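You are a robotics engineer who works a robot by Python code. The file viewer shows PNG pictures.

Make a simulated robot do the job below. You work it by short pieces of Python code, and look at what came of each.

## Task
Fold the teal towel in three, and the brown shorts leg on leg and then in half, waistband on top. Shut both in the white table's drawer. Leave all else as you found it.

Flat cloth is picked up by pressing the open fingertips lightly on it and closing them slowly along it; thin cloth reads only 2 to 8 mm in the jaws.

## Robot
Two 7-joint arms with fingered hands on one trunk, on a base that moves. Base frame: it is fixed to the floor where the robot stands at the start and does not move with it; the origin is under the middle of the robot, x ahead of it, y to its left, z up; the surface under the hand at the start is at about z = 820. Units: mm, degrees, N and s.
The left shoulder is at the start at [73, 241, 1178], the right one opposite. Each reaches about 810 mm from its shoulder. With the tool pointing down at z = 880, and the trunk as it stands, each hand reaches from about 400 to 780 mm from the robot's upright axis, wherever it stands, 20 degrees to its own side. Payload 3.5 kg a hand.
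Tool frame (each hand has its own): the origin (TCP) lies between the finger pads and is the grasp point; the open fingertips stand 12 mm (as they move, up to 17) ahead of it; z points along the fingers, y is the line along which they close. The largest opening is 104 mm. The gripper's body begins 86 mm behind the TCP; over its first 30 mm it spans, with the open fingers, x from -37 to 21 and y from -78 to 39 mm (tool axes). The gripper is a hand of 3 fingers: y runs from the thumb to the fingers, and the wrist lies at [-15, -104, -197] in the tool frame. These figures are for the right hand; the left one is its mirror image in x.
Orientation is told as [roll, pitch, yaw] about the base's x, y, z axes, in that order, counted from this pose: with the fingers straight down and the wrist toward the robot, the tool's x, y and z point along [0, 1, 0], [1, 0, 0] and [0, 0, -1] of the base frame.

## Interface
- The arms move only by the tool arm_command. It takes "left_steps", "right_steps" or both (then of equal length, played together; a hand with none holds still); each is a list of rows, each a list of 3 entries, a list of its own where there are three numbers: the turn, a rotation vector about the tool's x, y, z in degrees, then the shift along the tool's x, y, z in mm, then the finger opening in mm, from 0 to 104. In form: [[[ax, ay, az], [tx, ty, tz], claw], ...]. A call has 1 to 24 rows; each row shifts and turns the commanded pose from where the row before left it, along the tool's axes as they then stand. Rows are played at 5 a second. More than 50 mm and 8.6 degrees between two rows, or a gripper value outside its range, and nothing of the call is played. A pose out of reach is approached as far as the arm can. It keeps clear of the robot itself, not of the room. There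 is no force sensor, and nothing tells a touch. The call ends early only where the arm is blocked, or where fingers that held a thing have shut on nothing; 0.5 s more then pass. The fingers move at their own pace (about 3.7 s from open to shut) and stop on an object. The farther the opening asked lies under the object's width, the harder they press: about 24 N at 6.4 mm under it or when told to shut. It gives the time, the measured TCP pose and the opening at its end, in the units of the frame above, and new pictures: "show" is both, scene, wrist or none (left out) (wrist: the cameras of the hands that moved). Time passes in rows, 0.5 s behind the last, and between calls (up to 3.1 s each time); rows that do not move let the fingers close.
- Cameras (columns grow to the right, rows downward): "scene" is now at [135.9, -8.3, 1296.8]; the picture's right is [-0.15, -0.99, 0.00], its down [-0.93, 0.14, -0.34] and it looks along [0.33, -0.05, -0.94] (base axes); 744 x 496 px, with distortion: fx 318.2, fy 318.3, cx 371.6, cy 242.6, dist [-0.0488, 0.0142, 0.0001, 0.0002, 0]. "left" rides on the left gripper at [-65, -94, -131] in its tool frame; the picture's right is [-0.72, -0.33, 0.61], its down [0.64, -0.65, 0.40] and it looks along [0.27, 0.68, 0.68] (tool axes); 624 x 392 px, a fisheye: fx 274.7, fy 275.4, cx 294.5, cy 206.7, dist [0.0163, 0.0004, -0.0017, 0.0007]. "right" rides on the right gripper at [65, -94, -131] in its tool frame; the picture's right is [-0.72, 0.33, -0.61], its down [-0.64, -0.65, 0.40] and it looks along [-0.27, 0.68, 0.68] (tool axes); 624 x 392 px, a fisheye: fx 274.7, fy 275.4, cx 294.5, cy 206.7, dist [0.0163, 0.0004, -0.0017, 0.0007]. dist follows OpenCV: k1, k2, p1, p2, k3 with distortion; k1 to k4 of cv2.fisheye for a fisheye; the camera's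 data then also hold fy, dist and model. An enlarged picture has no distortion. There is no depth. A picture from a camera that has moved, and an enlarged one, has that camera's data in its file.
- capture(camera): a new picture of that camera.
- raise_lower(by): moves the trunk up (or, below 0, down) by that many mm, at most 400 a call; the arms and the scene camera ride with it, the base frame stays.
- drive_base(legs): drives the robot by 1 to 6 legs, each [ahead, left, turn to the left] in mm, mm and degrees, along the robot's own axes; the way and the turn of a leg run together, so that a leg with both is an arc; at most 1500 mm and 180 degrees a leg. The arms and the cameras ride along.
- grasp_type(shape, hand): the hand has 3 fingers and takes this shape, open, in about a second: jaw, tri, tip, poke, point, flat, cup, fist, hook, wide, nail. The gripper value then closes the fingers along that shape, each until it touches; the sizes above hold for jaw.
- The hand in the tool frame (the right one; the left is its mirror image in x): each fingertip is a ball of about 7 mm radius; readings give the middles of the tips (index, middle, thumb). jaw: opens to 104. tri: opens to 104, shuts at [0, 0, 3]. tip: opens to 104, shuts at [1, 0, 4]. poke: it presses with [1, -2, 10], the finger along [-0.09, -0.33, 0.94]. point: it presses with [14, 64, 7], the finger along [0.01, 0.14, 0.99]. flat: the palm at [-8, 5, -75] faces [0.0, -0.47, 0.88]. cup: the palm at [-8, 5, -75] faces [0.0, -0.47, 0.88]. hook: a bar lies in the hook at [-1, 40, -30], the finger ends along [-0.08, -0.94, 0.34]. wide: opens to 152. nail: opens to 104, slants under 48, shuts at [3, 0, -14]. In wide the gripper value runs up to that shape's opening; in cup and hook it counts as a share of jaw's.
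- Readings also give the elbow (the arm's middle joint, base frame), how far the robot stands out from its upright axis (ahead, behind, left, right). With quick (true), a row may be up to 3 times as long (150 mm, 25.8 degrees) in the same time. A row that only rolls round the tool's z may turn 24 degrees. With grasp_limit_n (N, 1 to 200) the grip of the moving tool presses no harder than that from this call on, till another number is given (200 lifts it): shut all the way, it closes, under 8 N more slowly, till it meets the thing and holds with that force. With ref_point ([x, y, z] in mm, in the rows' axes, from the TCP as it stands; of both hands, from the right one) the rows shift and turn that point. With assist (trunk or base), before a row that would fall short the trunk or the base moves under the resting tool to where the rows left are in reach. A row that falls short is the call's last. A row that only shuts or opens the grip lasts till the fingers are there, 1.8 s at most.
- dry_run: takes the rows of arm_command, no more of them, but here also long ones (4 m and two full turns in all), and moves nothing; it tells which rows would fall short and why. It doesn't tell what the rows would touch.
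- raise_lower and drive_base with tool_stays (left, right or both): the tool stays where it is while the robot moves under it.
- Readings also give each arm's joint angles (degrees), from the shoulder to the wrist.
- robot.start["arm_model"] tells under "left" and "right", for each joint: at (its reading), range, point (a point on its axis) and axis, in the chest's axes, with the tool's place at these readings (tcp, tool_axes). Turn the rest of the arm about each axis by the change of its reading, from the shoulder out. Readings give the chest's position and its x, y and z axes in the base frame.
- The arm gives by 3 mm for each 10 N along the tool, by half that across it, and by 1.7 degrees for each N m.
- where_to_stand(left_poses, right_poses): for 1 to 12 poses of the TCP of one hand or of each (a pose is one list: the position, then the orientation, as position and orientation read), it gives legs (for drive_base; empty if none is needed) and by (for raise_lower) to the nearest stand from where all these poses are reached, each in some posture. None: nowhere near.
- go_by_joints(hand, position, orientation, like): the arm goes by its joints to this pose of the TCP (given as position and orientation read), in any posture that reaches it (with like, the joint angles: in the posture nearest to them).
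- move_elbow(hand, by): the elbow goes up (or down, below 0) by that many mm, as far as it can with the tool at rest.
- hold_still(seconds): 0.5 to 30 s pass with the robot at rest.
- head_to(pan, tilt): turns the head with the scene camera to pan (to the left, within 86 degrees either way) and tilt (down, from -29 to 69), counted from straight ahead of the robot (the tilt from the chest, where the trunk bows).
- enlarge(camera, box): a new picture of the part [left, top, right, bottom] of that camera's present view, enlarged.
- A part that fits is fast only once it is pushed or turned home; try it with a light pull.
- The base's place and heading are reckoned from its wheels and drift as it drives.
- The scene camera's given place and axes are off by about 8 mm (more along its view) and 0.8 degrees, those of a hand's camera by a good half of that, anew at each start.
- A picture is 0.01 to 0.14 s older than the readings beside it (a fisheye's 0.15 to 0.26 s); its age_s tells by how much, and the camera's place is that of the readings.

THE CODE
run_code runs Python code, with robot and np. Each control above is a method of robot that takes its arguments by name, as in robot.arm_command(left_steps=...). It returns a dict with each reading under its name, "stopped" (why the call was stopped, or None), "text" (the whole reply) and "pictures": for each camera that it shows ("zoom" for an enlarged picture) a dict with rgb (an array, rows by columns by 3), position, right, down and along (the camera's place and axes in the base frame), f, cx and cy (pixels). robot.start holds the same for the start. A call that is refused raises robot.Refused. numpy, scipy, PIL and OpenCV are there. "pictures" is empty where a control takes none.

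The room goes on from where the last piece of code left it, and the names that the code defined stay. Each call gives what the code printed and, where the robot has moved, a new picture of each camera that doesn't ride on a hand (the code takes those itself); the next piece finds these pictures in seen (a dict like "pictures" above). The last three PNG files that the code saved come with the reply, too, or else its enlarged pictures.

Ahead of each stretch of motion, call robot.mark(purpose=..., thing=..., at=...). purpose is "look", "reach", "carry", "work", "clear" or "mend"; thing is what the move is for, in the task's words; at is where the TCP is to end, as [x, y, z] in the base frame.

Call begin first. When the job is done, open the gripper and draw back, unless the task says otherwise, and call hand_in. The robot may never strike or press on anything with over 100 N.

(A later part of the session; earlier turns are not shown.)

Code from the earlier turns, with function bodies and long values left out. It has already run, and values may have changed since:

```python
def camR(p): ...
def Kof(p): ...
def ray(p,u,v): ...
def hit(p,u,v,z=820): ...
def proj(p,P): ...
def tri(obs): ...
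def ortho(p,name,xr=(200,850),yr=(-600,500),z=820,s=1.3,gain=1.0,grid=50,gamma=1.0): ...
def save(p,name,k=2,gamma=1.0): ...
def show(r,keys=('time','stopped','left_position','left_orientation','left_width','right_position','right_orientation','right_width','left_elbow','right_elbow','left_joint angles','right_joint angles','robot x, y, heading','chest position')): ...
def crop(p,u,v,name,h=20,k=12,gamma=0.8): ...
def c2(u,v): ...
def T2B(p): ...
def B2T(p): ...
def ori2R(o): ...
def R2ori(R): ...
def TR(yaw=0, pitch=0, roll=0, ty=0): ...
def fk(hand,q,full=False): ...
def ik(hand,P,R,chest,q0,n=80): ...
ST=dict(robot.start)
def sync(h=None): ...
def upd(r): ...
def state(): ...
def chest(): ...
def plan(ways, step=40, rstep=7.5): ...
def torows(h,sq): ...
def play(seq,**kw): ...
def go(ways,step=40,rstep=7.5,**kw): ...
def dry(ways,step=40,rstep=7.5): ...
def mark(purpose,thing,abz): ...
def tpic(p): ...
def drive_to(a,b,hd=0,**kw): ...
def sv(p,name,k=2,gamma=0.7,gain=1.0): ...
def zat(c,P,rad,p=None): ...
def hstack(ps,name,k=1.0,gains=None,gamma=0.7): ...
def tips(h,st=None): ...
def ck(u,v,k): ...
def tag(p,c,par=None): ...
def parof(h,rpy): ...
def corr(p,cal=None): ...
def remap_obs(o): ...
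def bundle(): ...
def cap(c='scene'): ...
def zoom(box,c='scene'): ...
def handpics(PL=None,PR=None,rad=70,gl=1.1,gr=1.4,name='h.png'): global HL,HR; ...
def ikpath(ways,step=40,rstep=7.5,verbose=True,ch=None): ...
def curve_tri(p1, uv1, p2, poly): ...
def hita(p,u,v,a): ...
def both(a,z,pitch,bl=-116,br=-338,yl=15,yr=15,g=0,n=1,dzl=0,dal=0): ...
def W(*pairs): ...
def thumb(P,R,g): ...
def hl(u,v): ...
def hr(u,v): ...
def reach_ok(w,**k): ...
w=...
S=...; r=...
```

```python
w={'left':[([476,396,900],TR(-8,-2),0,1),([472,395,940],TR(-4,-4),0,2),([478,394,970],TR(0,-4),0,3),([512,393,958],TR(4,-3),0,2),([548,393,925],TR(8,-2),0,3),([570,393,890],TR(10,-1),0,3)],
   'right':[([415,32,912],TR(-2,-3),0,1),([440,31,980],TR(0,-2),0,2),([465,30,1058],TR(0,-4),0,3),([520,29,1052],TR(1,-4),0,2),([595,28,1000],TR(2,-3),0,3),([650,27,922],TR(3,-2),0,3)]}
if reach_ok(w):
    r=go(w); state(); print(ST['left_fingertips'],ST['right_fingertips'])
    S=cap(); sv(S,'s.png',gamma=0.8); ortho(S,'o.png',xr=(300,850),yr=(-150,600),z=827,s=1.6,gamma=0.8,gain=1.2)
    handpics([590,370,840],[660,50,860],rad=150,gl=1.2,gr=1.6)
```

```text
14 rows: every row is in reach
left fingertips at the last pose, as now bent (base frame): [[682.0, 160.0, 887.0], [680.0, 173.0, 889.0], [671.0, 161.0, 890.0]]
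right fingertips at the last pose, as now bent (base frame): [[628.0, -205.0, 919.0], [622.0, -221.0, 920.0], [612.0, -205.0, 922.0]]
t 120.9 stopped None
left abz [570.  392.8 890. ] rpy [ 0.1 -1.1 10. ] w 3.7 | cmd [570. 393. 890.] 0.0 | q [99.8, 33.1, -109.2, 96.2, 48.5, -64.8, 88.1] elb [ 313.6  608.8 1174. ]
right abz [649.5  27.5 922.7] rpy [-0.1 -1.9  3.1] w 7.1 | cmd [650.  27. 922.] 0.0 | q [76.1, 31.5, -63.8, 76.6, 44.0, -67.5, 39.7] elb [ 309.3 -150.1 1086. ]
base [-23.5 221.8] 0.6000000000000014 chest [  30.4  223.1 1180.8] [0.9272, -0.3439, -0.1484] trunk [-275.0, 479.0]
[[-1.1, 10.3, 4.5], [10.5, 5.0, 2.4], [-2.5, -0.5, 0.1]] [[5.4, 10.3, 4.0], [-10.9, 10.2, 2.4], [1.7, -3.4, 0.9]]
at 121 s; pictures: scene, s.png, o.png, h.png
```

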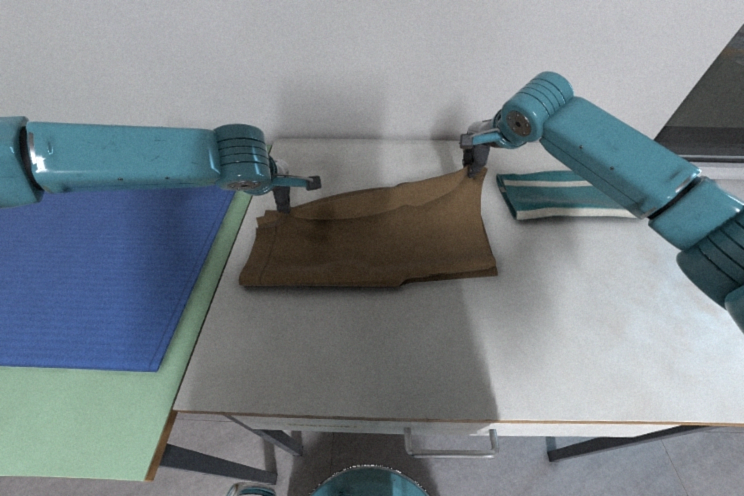

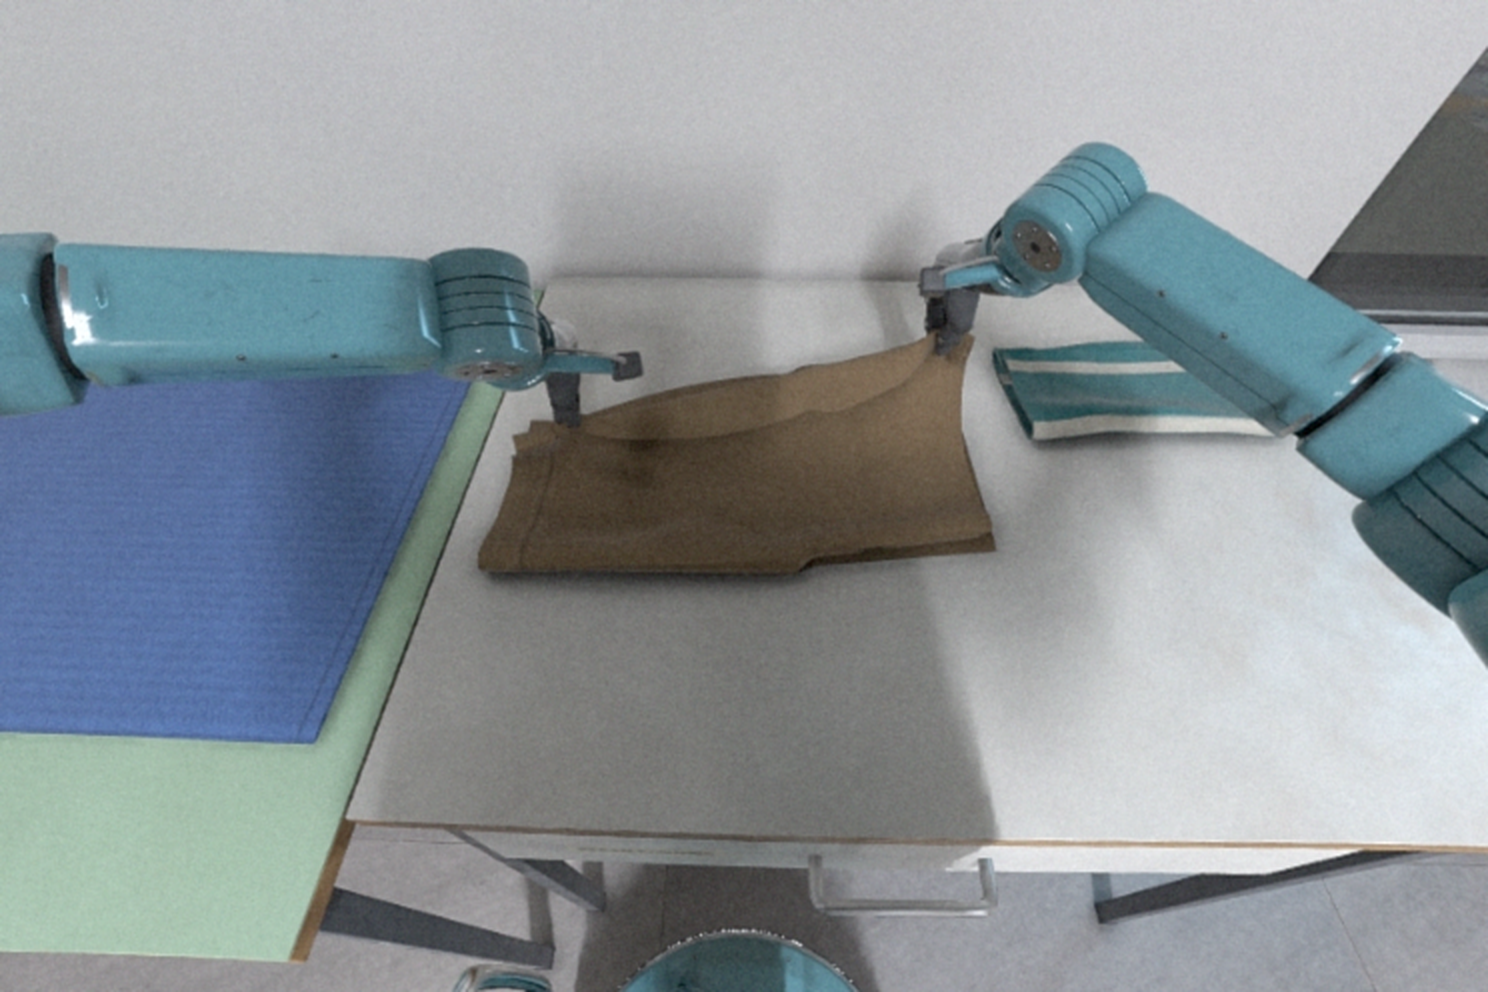

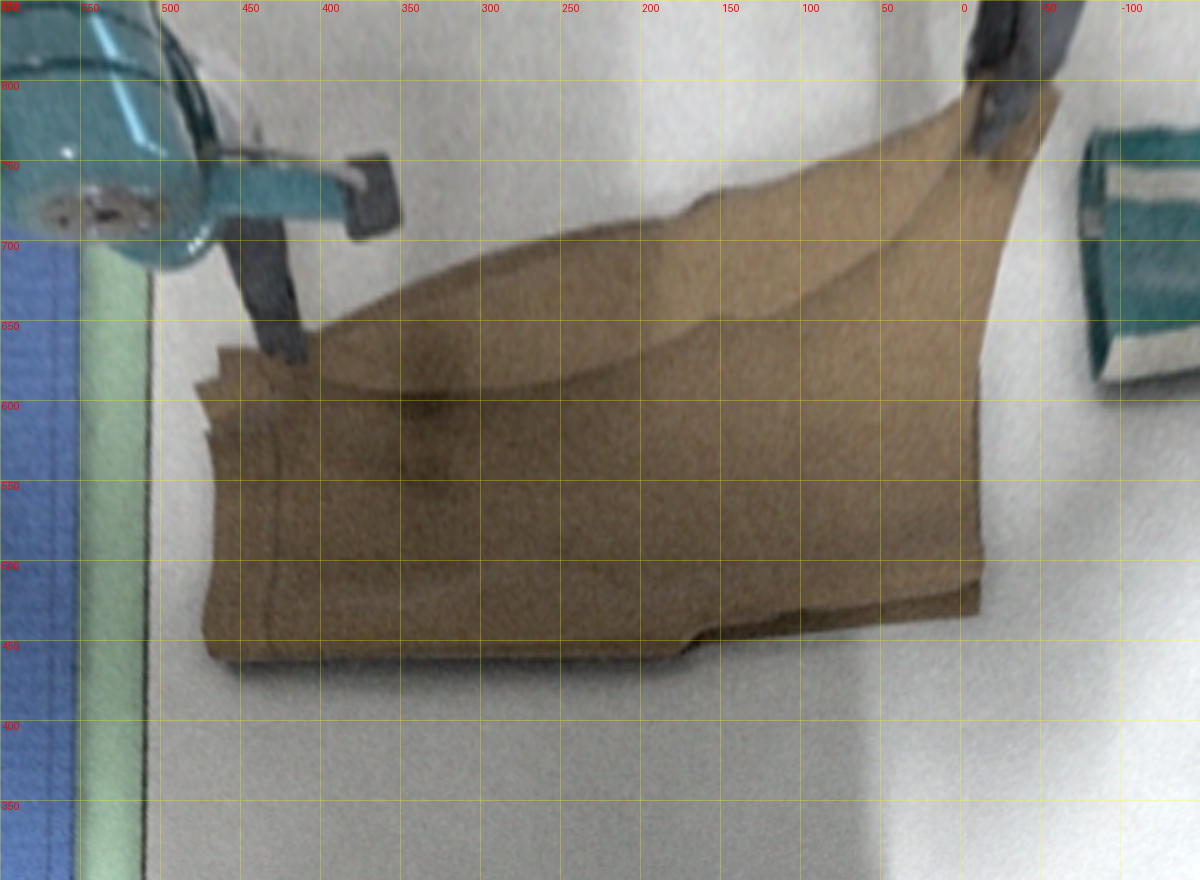

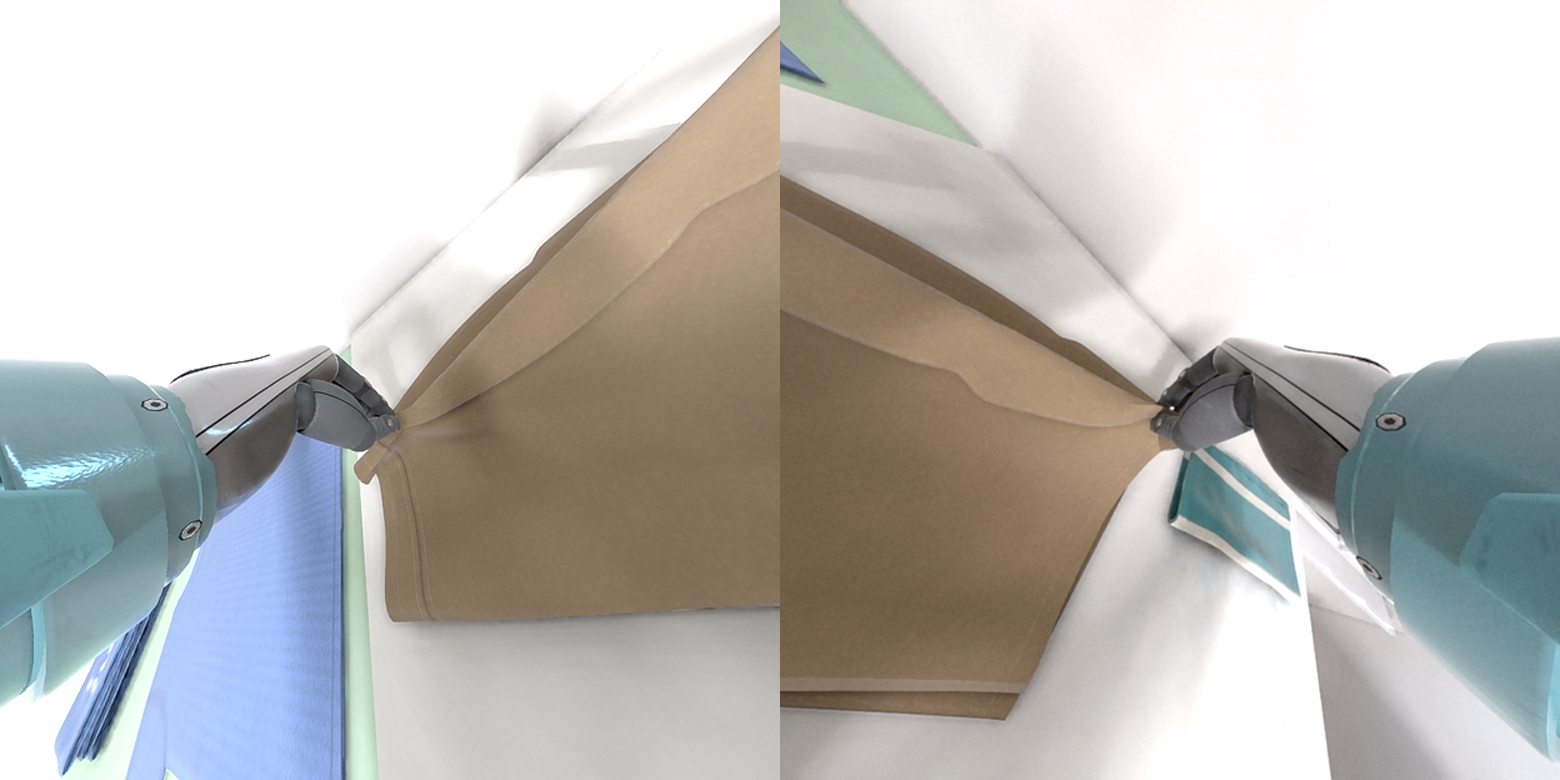

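```python
w={'left':[([577,393,862],None,0,2),([579,393,845],None,0,2)],'right':[([667,27,875],None,0,2),([672,27,845],None,0,2)]}
r=go(w)
mark('clear','brown shorts',[620,70,900])
w={'left':[(None,None,34,4),([574,393,880],None,46,2),([560,370,905],TR(0,-18),46,3)],'right':[(None,None,34,4),([666,27,880],None,46,2),([620,50,905],TR(8,-18),46,3)]}
r=go(w); state()
Z=zoom([215,150,520,310]); sv(Z,'z.png',gain=1.4); ortho(Z,'o.png',xr=(380,820),yr=(-80,540),z=832,s=2.2,gamma=0.75,gain=1.3,grid=20)
handpics([610,330,835],[670,100,835],rad=130,gl=1.2,gr=1.6)
```

```text
t 126.3 stopped None
left abz [560.3 370.  905.7] rpy [ -0.  -18.2   0. ] w 45.6 | cmd [560. 370. 905.] 46.0 | q [97.4, 37.1, -111.4, 110.4, 21.2, -66.2, 98.9] elb [ 302.4  627.  1161. ]
right abz [619.7  50.3 905.7] rpy [  0.  -18.2   8. ] w 45.6 | cmd [620.  50. 905.] 46.0 | q [64.2, 39.6, -64.1, 97.3, 22.7, -57.0, 54.2] elb [ 268.  -187.4 1047. ]
base [-23.5 221.8] 0.6999999999999993 chest [  30.8  223.  1180. ] [0.9271, -0.3438, -0.1493] trunk [-275.0, 479.0]
at 126 s; pictures: scene, z.png, o.png, h.png
```

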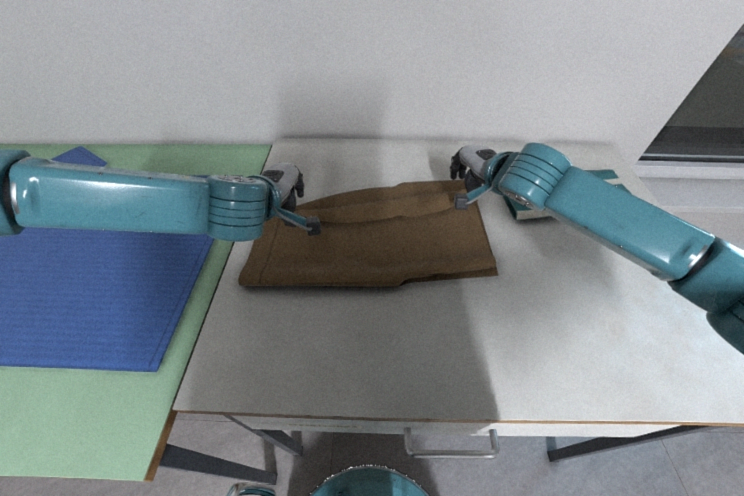

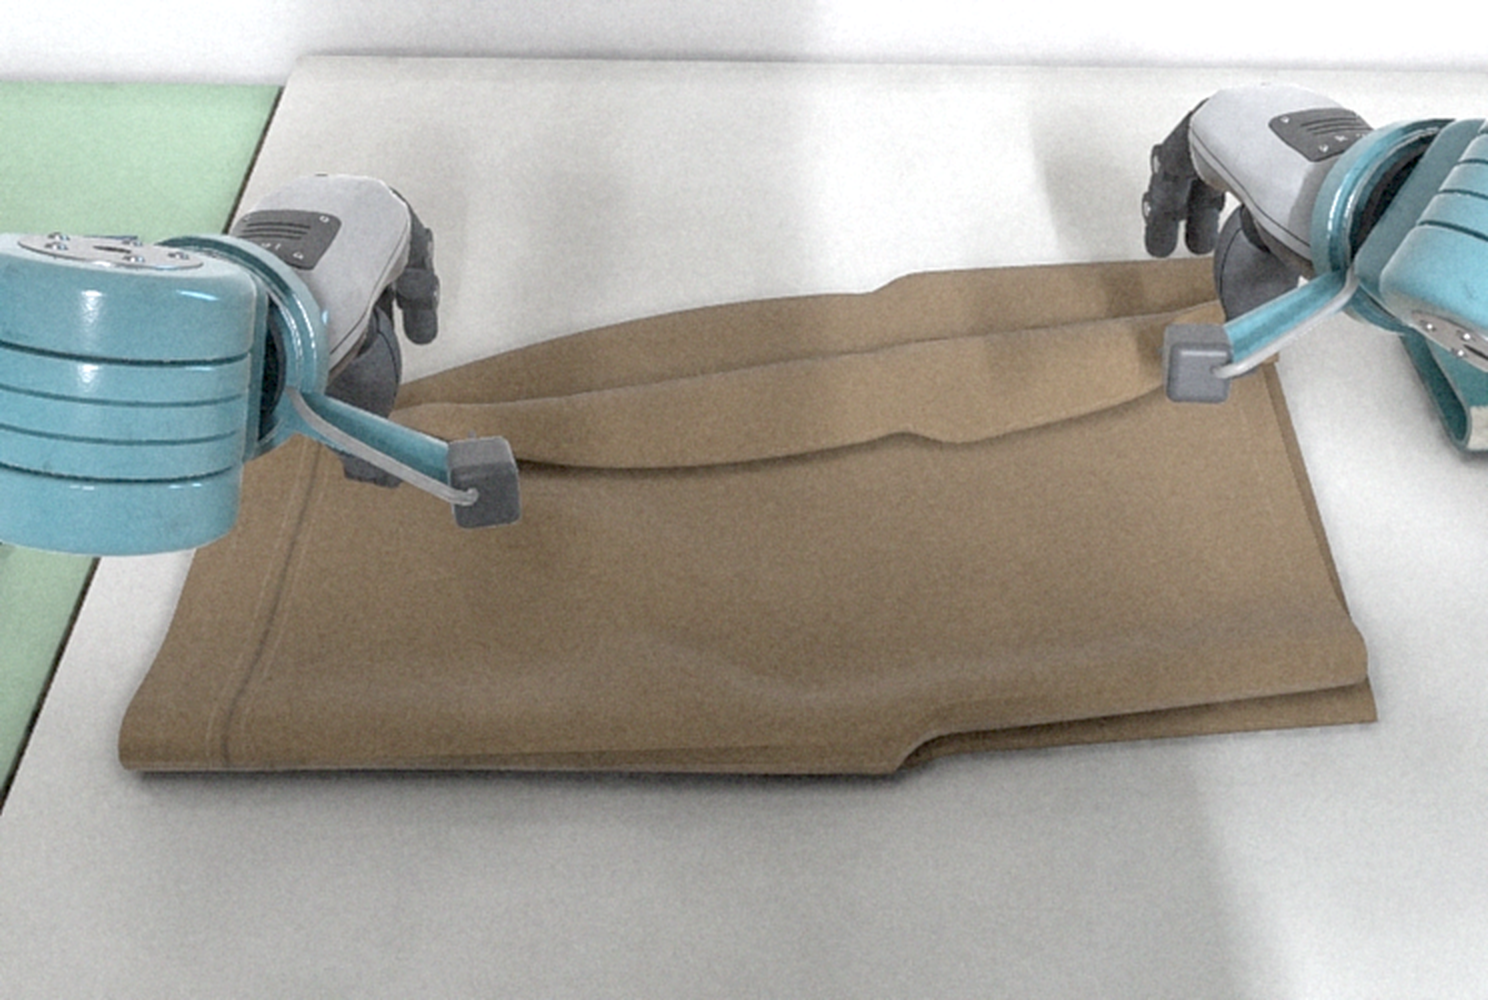

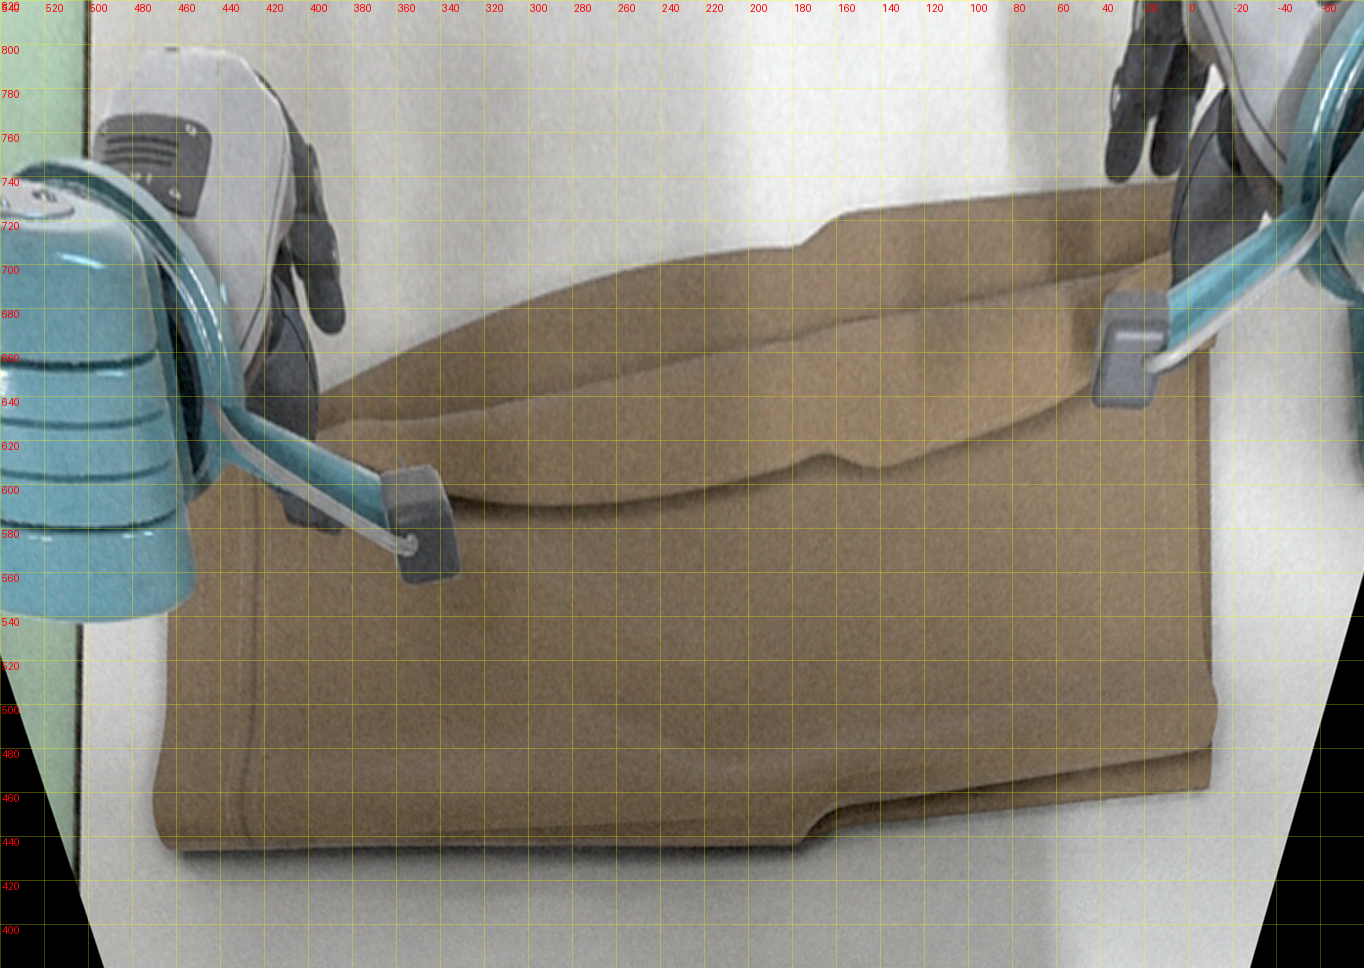

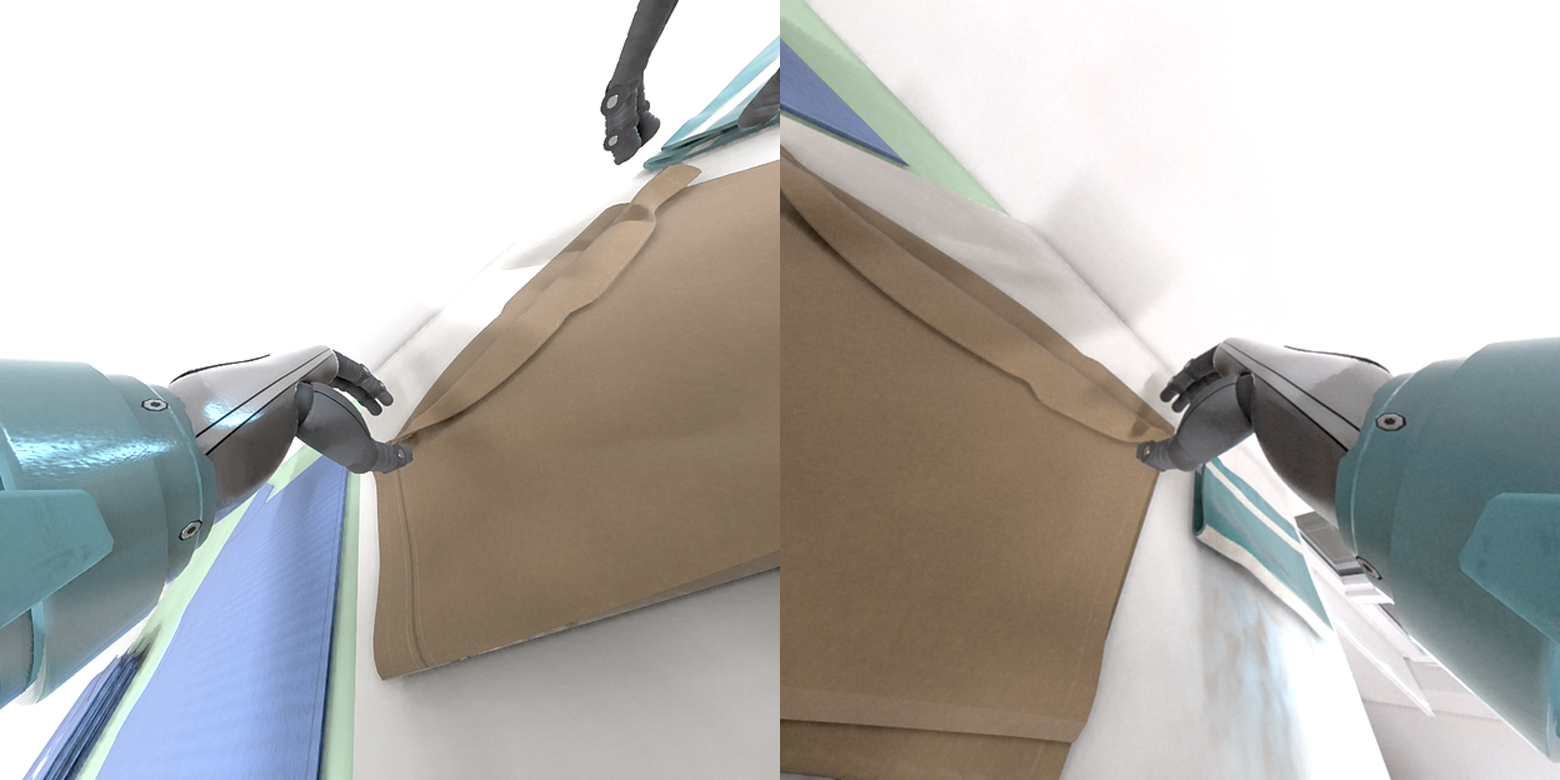

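```python
A=zat('left',[610,300,835],75); B=zat('right',[650,90,835],70); hstack([A,B],'h.png',k=1.5,gains=[1.2,1.6])
eL=[ck(*p,1.25) for p in [(425,428),(450,417),(480,398),(520,367),(555,332),(572,311),(596,302),(625,268),(645,243),(655,222),(655,210),(690,185),(701,172)]]
for uv in [(525,461),(580,468),(660,467),(760,459),(850,443),(910,433),(960,442),(1050,424),(1110,407),(1160,389)]:
    print(curve_tri(Z,c2(*uv),HL,eL))
```

```text
(array([544.7, 320.4, 883.9]), np.float64(0.0488889398560007))
(array([457.3, 282.9, 974.1]), np.float64(1.4183011006045372e-06))
(array([479. , 260.4, 951.9]), np.float64(0.11644138738422455))
(array([515.9, 227.8, 917. ]), np.float64(0.0054047280332413395))
(array([533.8, 194.2, 907.3]), np.float64(0.006013728061955117))
(array([550.5, 170. , 895.9]), np.float64(0.002002468217599551))
(array([1302.6,   20. ,  115.2]), np.float64(0.007239991297718722))
(array([816.8,  49. , 633.5]), np.float64(0.018451642325401318))
(array([632.9,  70. , 830.1]), np.float64(0.023020361692599824))
(array([649.4,  43.9, 825.8]), np.float64(0.011134738406574925))
at 126 s; pictures: h.png
```

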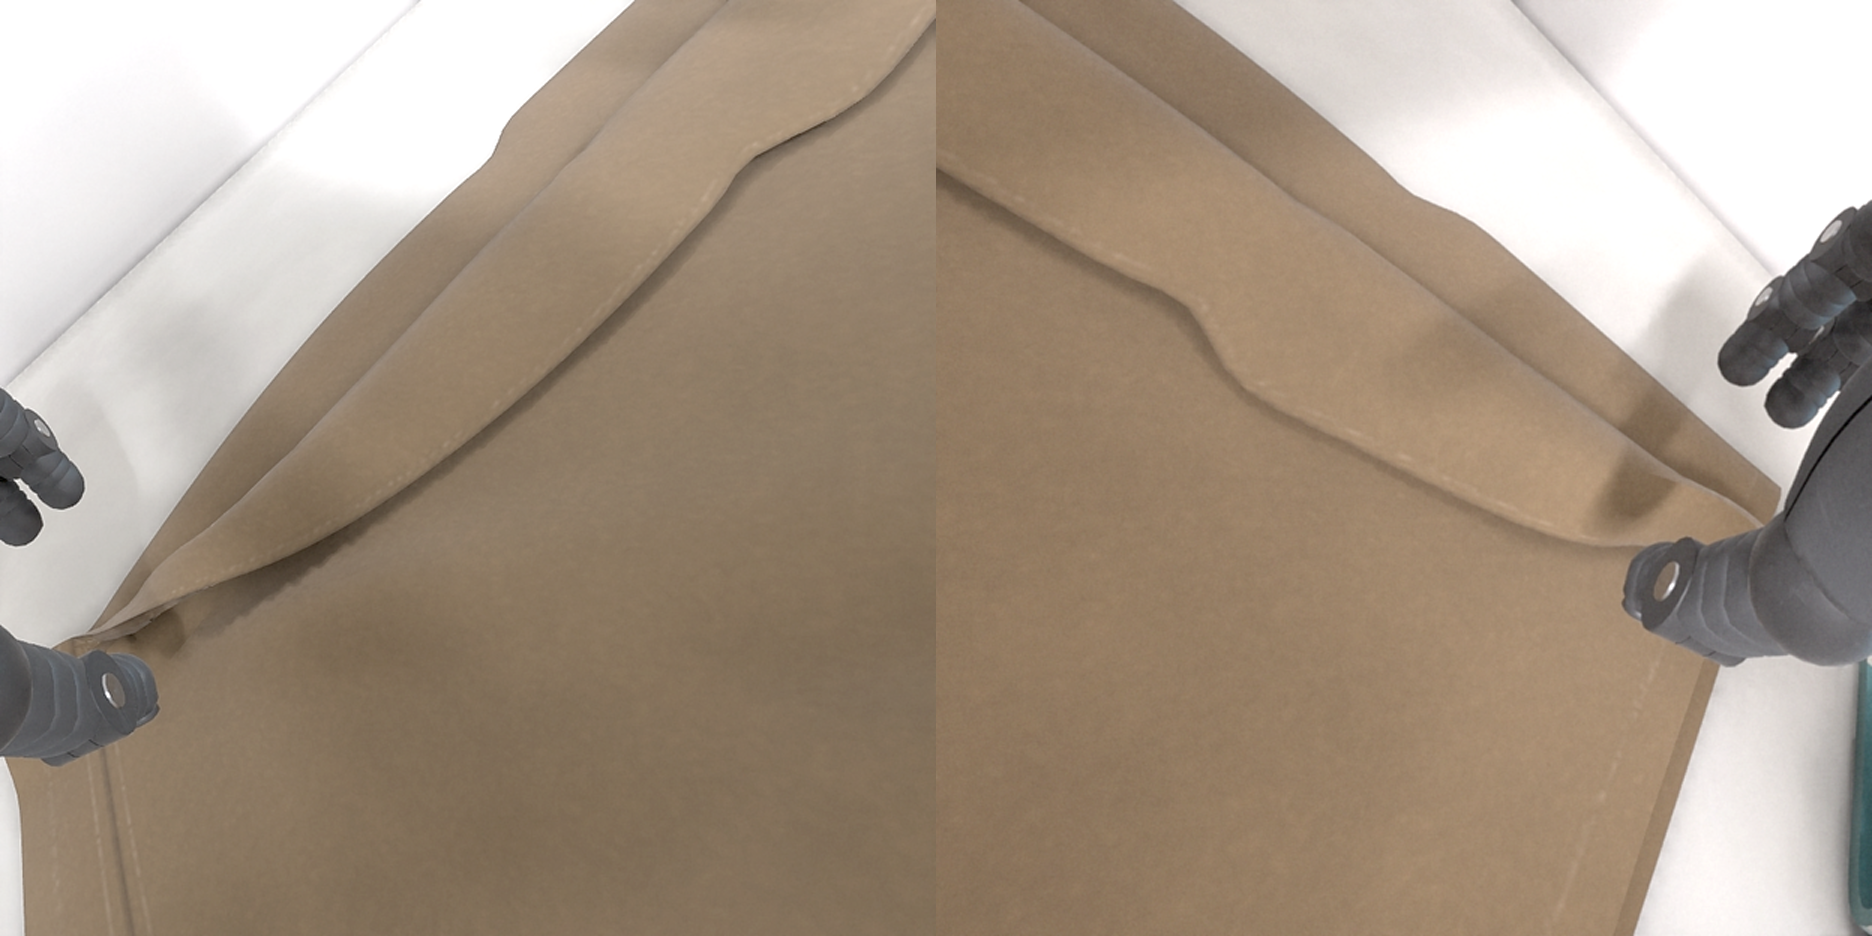

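```python
print('notch',tri([(Z,*c2(908,433)),(A,*ck(748,160,1.5)),(B,*ck(1185-936,303,1.5))]))
print('lower notch',tri([(Z,*c2(872,291)),(A,*ck(492,157,1.5)),(B,*ck(1412-936,195,1.5))]))
for uv in [(150,575),(170,605),(210,587),(280,560),(350,525),(450,455)]: print('L',uv,hit(A,*ck(*uv,1.5),z=838)[:2],hit(A,*ck(*uv,1.5),z=848)[:2])
for uv in [(1640,548),(1590,545),(1500,512),(1750,520),(1680,478)]: print('R',uv,hit(B,*ck(uv[0]-936,uv[1],1.5),z=838)[:2],hit(B,*ck(uv[0]-936,uv[1],1.5),z=848)[:2])
for uv in [(655,222),(655,210),(675,195),(701,172)]: print('RL',uv,hit(*hl(*uv),z=838)[:2],hit(*hl(*uv),z=848)[:2])
g=96; RL=TR(-10,-35); RR=TR(12,-35)
pl=[(566,378,865,4),(574,378,841,2),(594,374,840,2),(610,330,842,3),(628,285,846,3),(650,270,853,2),(685,270,848,2),(690,270,885,2)]
pr=[(636,26,865,4),(646,26,841,2),(668,28,840,2),(668,70,842,3),(660,110,846,3),(682,120,853,2),(714,120,848,2),(716,120,885,2)]
w={'left':[(thumb(p[:3],RL,g),RL,g,p[3]) for p in pl],'right':[(thumb(p[:3],RR,g),RR,g,p[3]) for p in pr]}
ikpath(w); dry(w)
```

```text
notch (array([614.1, 164.9, 831.7]), array([1.9, 1.7, 1.2]))
lower notch (array([717.4, 175.7, 824.5]), array([0.6, 1.1, 1.5]))
L (150, 575) [625.7 382.1] [613.5 377.2]
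L (170, 605) [606.3 378.4] [595.4 373.8]
L (210, 587) [601.6 362.2] [590.9 358.5]
L (280, 560) [592.5 337. ] [582.4 335. ]
L (350, 525) [587.  313.5] [577.3 312.9]
L (450, 455) [586.1 279.5] [576.4 281.1]
R (1640, 548) [650.   36.2] [639.7  39.6]
R (1590, 545) [637.3  50.1] [627.8  52.6]
R (1500, 512) [624.5  76. ] [615.7  76.9]
R (1750, 520) [698.7   3.7] [685.4   9.1]
R (1680, 478) [687.9  35.9] [675.2  39.3]
RL (655, 222) [639.   53.4] [626.  69.]
RL (655, 210) [654.9  33.7] [640.9  50.6]
RL (675, 195) [653.2  17.5] [639.3  35.3]
RL (701, 172) [655.8  -8.4] [641.8  11.1]
left worst 0.2 q [  89.9    8.5 -109.1   56.3    5.   -35.7  102.4] elbow [ 345.1  484.9 1121.8]
right worst 0.3 q [ 70.4  13.7 -63.1  52.7   4.7 -26.5  56. ] elbow [ 323.6  -61.  1047.3]
20 rows: every row is in reach
left fingertips at the last pose, as now bent (base frame): [[798.0, -37.0, 933.0], [807.0, -22.0, 933.0], [758.0, -5.0, 899.0]]
right fingertips at the last pose, as now bent (base frame): [[782.0, -149.0, 934.0], [779.0, -166.0, 934.0], [731.0, -147.0, 899.0]]
at 126 s; pictures: scene
```

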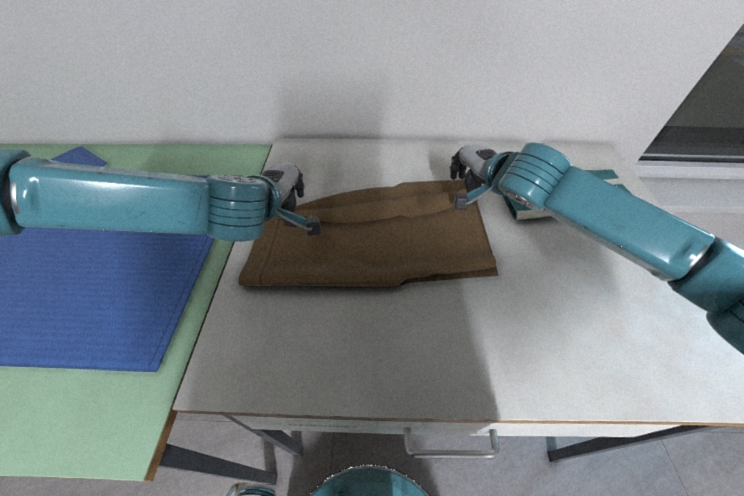

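```python
pl=[(568,376,865,4),(576,376,837,2),(598,372,836,2),(608,335,837,3),(626,290,841,3),(650,272,850,2),(685,272,843,2),(690,272,885,2)]
pr=[(630,32,865,4),(638,32,836,2),(664,34,835,2),(664,70,837,3),(660,110,841,3),(682,118,850,2),(714,118,843,2),(716,118,885,2)]
w={'left':[(thumb(p[:3],RL,g),RL,g,p[3]) for p in pl],'right':[(thumb(p[:3],RR,g),RR,g,p[3]) for p in pr]}
mark('mend','brown shorts',w['right'][-2][0])
w1={h:w[h][:4] for h in w}; w2={h:w[h][4:] for h in w}
r=go(w1); state(); print(tips('left'),tips('right'))
handpics([615,320,840],[665,80,840],rad=80,gl=1.2,gr=1.6)
Z=zoom([215,150,520,310]); sv(Z,'z.png',gain=1.4)
```

```text
t 129.1 stopped None
left abz [651.5 327.3 871.4] rpy [  0.1 -34.9 -10.1] w 96.6 | cmd [651.4 327.4 870.9] 96.0 | q [85.9, 26.9, -111.0, 84.9, -9.6, -48.4, 110.7] elb [ 318.4  579.6 1105. ]
right abz [707.   79.4 872. ] rpy [ -0.1 -34.9  12. ] w 95.9 | cmd [707.1  79.2 870.9] 96.0 | q [58.1, 25.5, -58.7, 70.5, -3.0, -28.5, 60.2] elb [ 279.3 -122.  1005. ]
base [-23.5 221.8] 0.6999999999999993 chest [  30.6  223.1 1180.1] [0.9271, -0.3439, -0.149] trunk [-275.0, 479.0]
[[696.5 314.  899.3]
 [700.1 330.4 899.9]
 [608.4 334.9 836.2]] [[752.1  94.8 900.3]
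 [755.   78.3 899.6]
 [664.   70.5 837.6]]
at 129 s; pictures: scene, h.png, z.png
```

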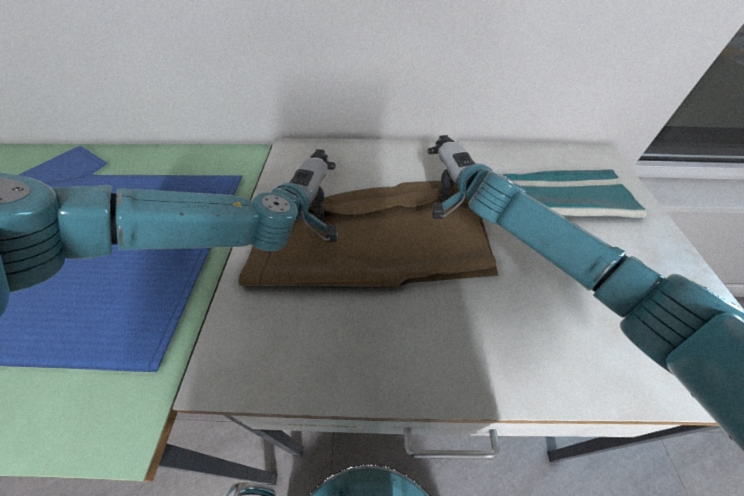

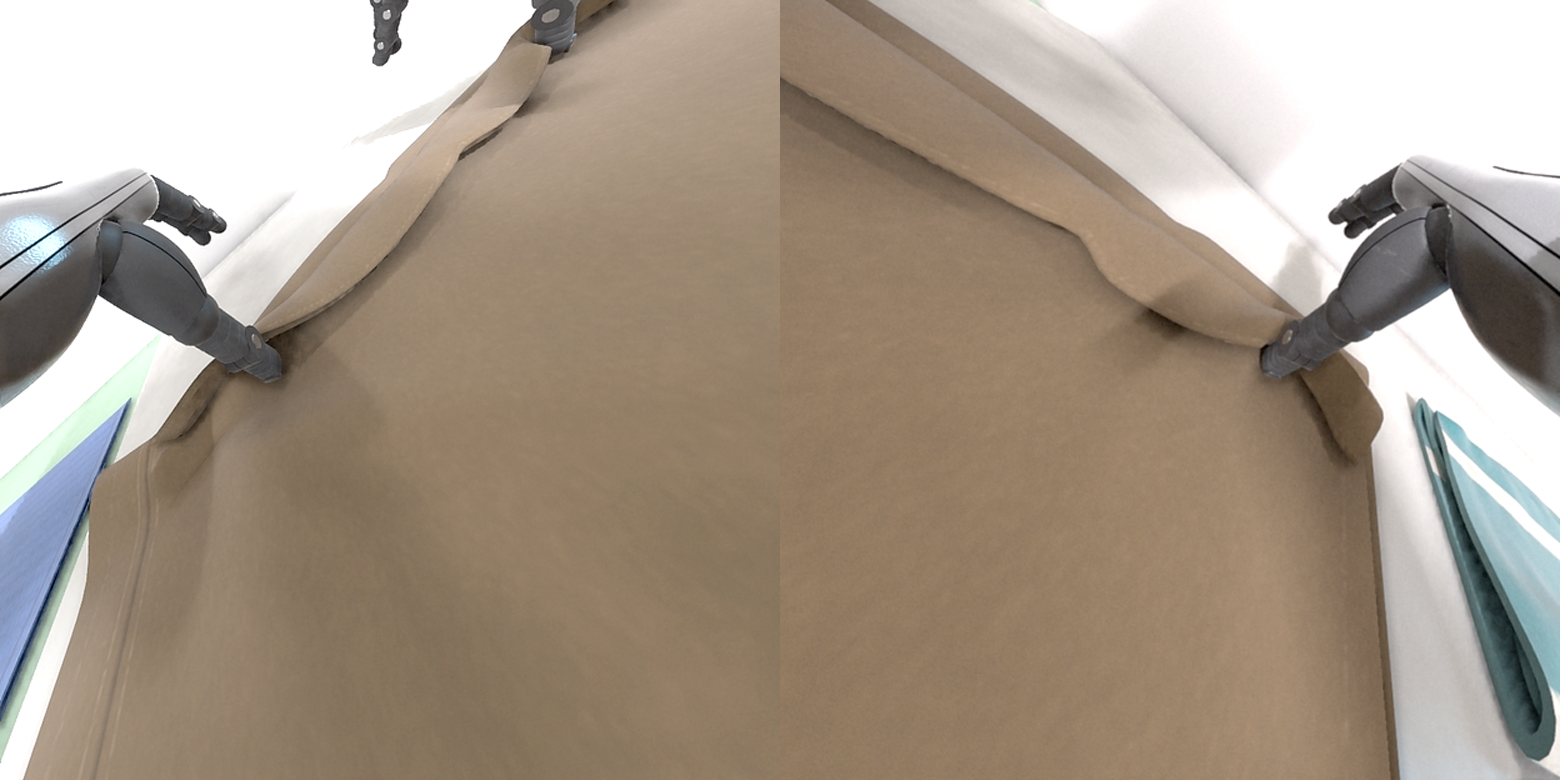

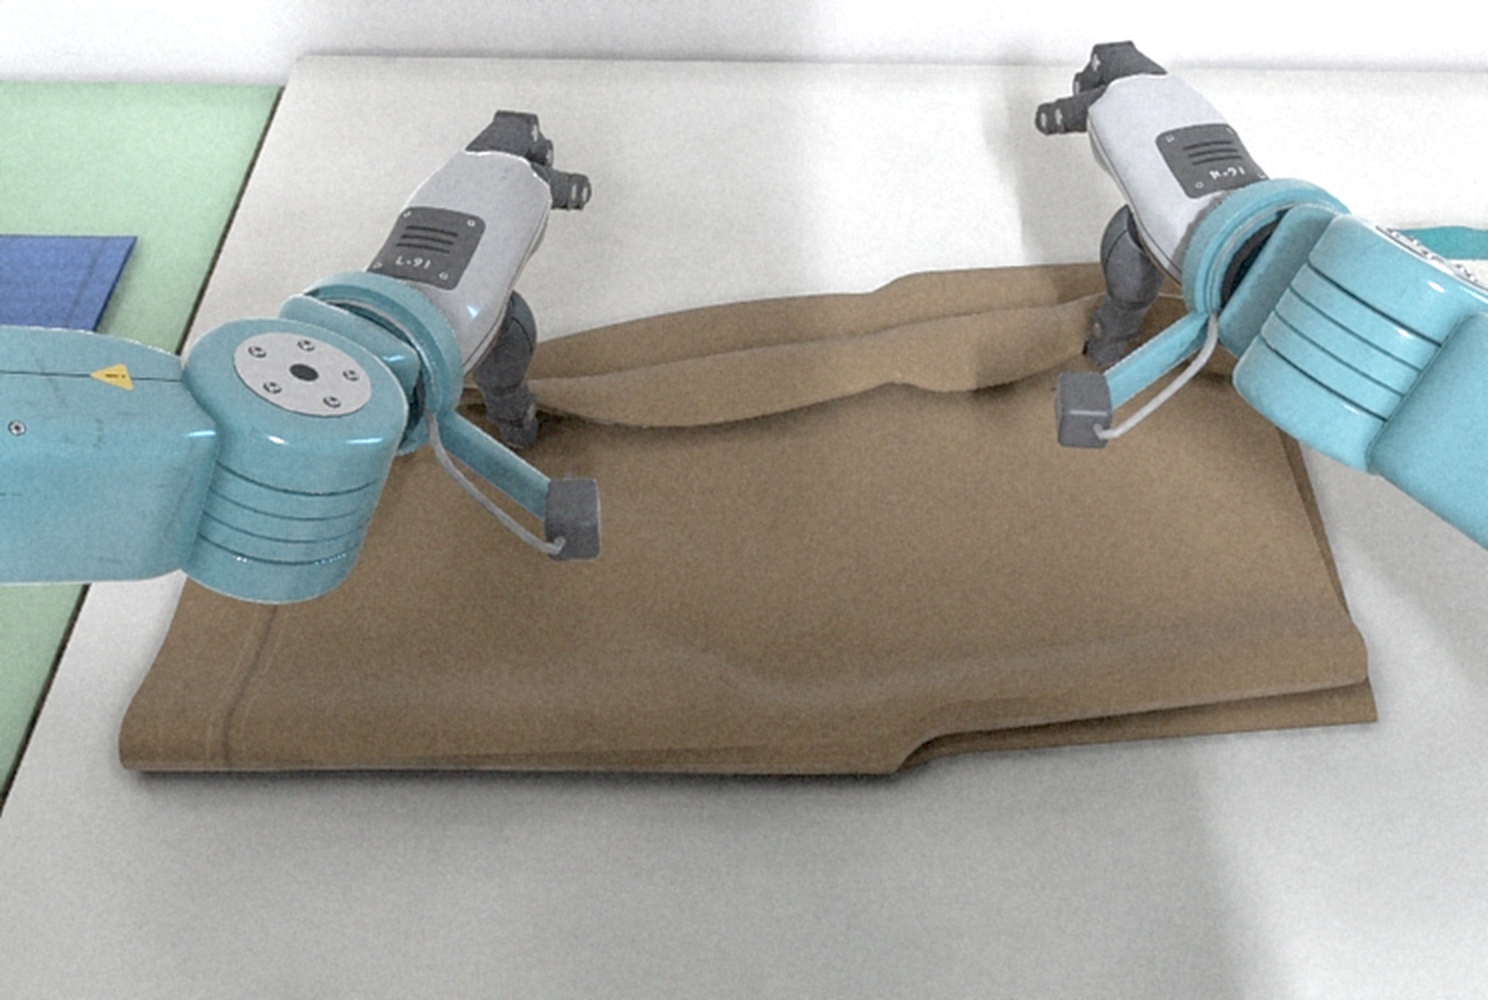

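```python
pl=[(630,305,839,2),(658,290,841,2),(682,285,841,2)]
pr=[(684,92,838,2),(706,104,840,2),(724,108,841,2)]
w={'left':[(thumb(p[:3],RL,g),RL,g,p[3]) for p in pl],'right':[(thumb(p[:3],RR,g),RR,g,p[3]) for p in pr]}
if reach_ok(w):
    r=go(w); state()
    handpics([670,300,835],[710,80,835],rad=90,gl=1.2,gr=1.6)
    Z=zoom([215,150,520,310]); sv(Z,'z.png',gain=1.4)
```

```text
6 rows: every row is in reach
left fingertips at the last pose, as now bent (base frame): [[813.0, -30.0, 903.0], [822.0, -16.0, 904.0], [738.0, 22.0, 841.0]]
right fingertips at the last pose, as now bent (base frame): [[805.0, -166.0, 904.0], [802.0, -183.0, 903.0], [714.0, -158.0, 841.0]]
t 130.8 stopped None
left abz [724.9 277.2 875.2] rpy [  0.1 -34.9 -10.1] w 96.6 | cmd [725.4 277.4 874.9] 96.0 | q [84.3, 9.5, -108.5, 54.4, -4.0, -34.5, 108.0] elb [ 337.6  490.6 1095. ]
right abz [766.7 116.9 875.3] rpy [ -0.  -34.9  12. ] w 95.9 | cmd [767.1 117.2 874.9] 96.0 | q [68.1, 9.1, -59.9, 39.4, -1.6, -16.3, 57.5] elb [ 320.8  -37.5 1038. ]
base [-23.6 221.8] 0.6000000000000014 chest [  30.3  223.1 1180.9] [0.9272, -0.3439, -0.1483] trunk [-275.0, 479.0]
at 131 s; pictures: scene, h.png, z.png
```

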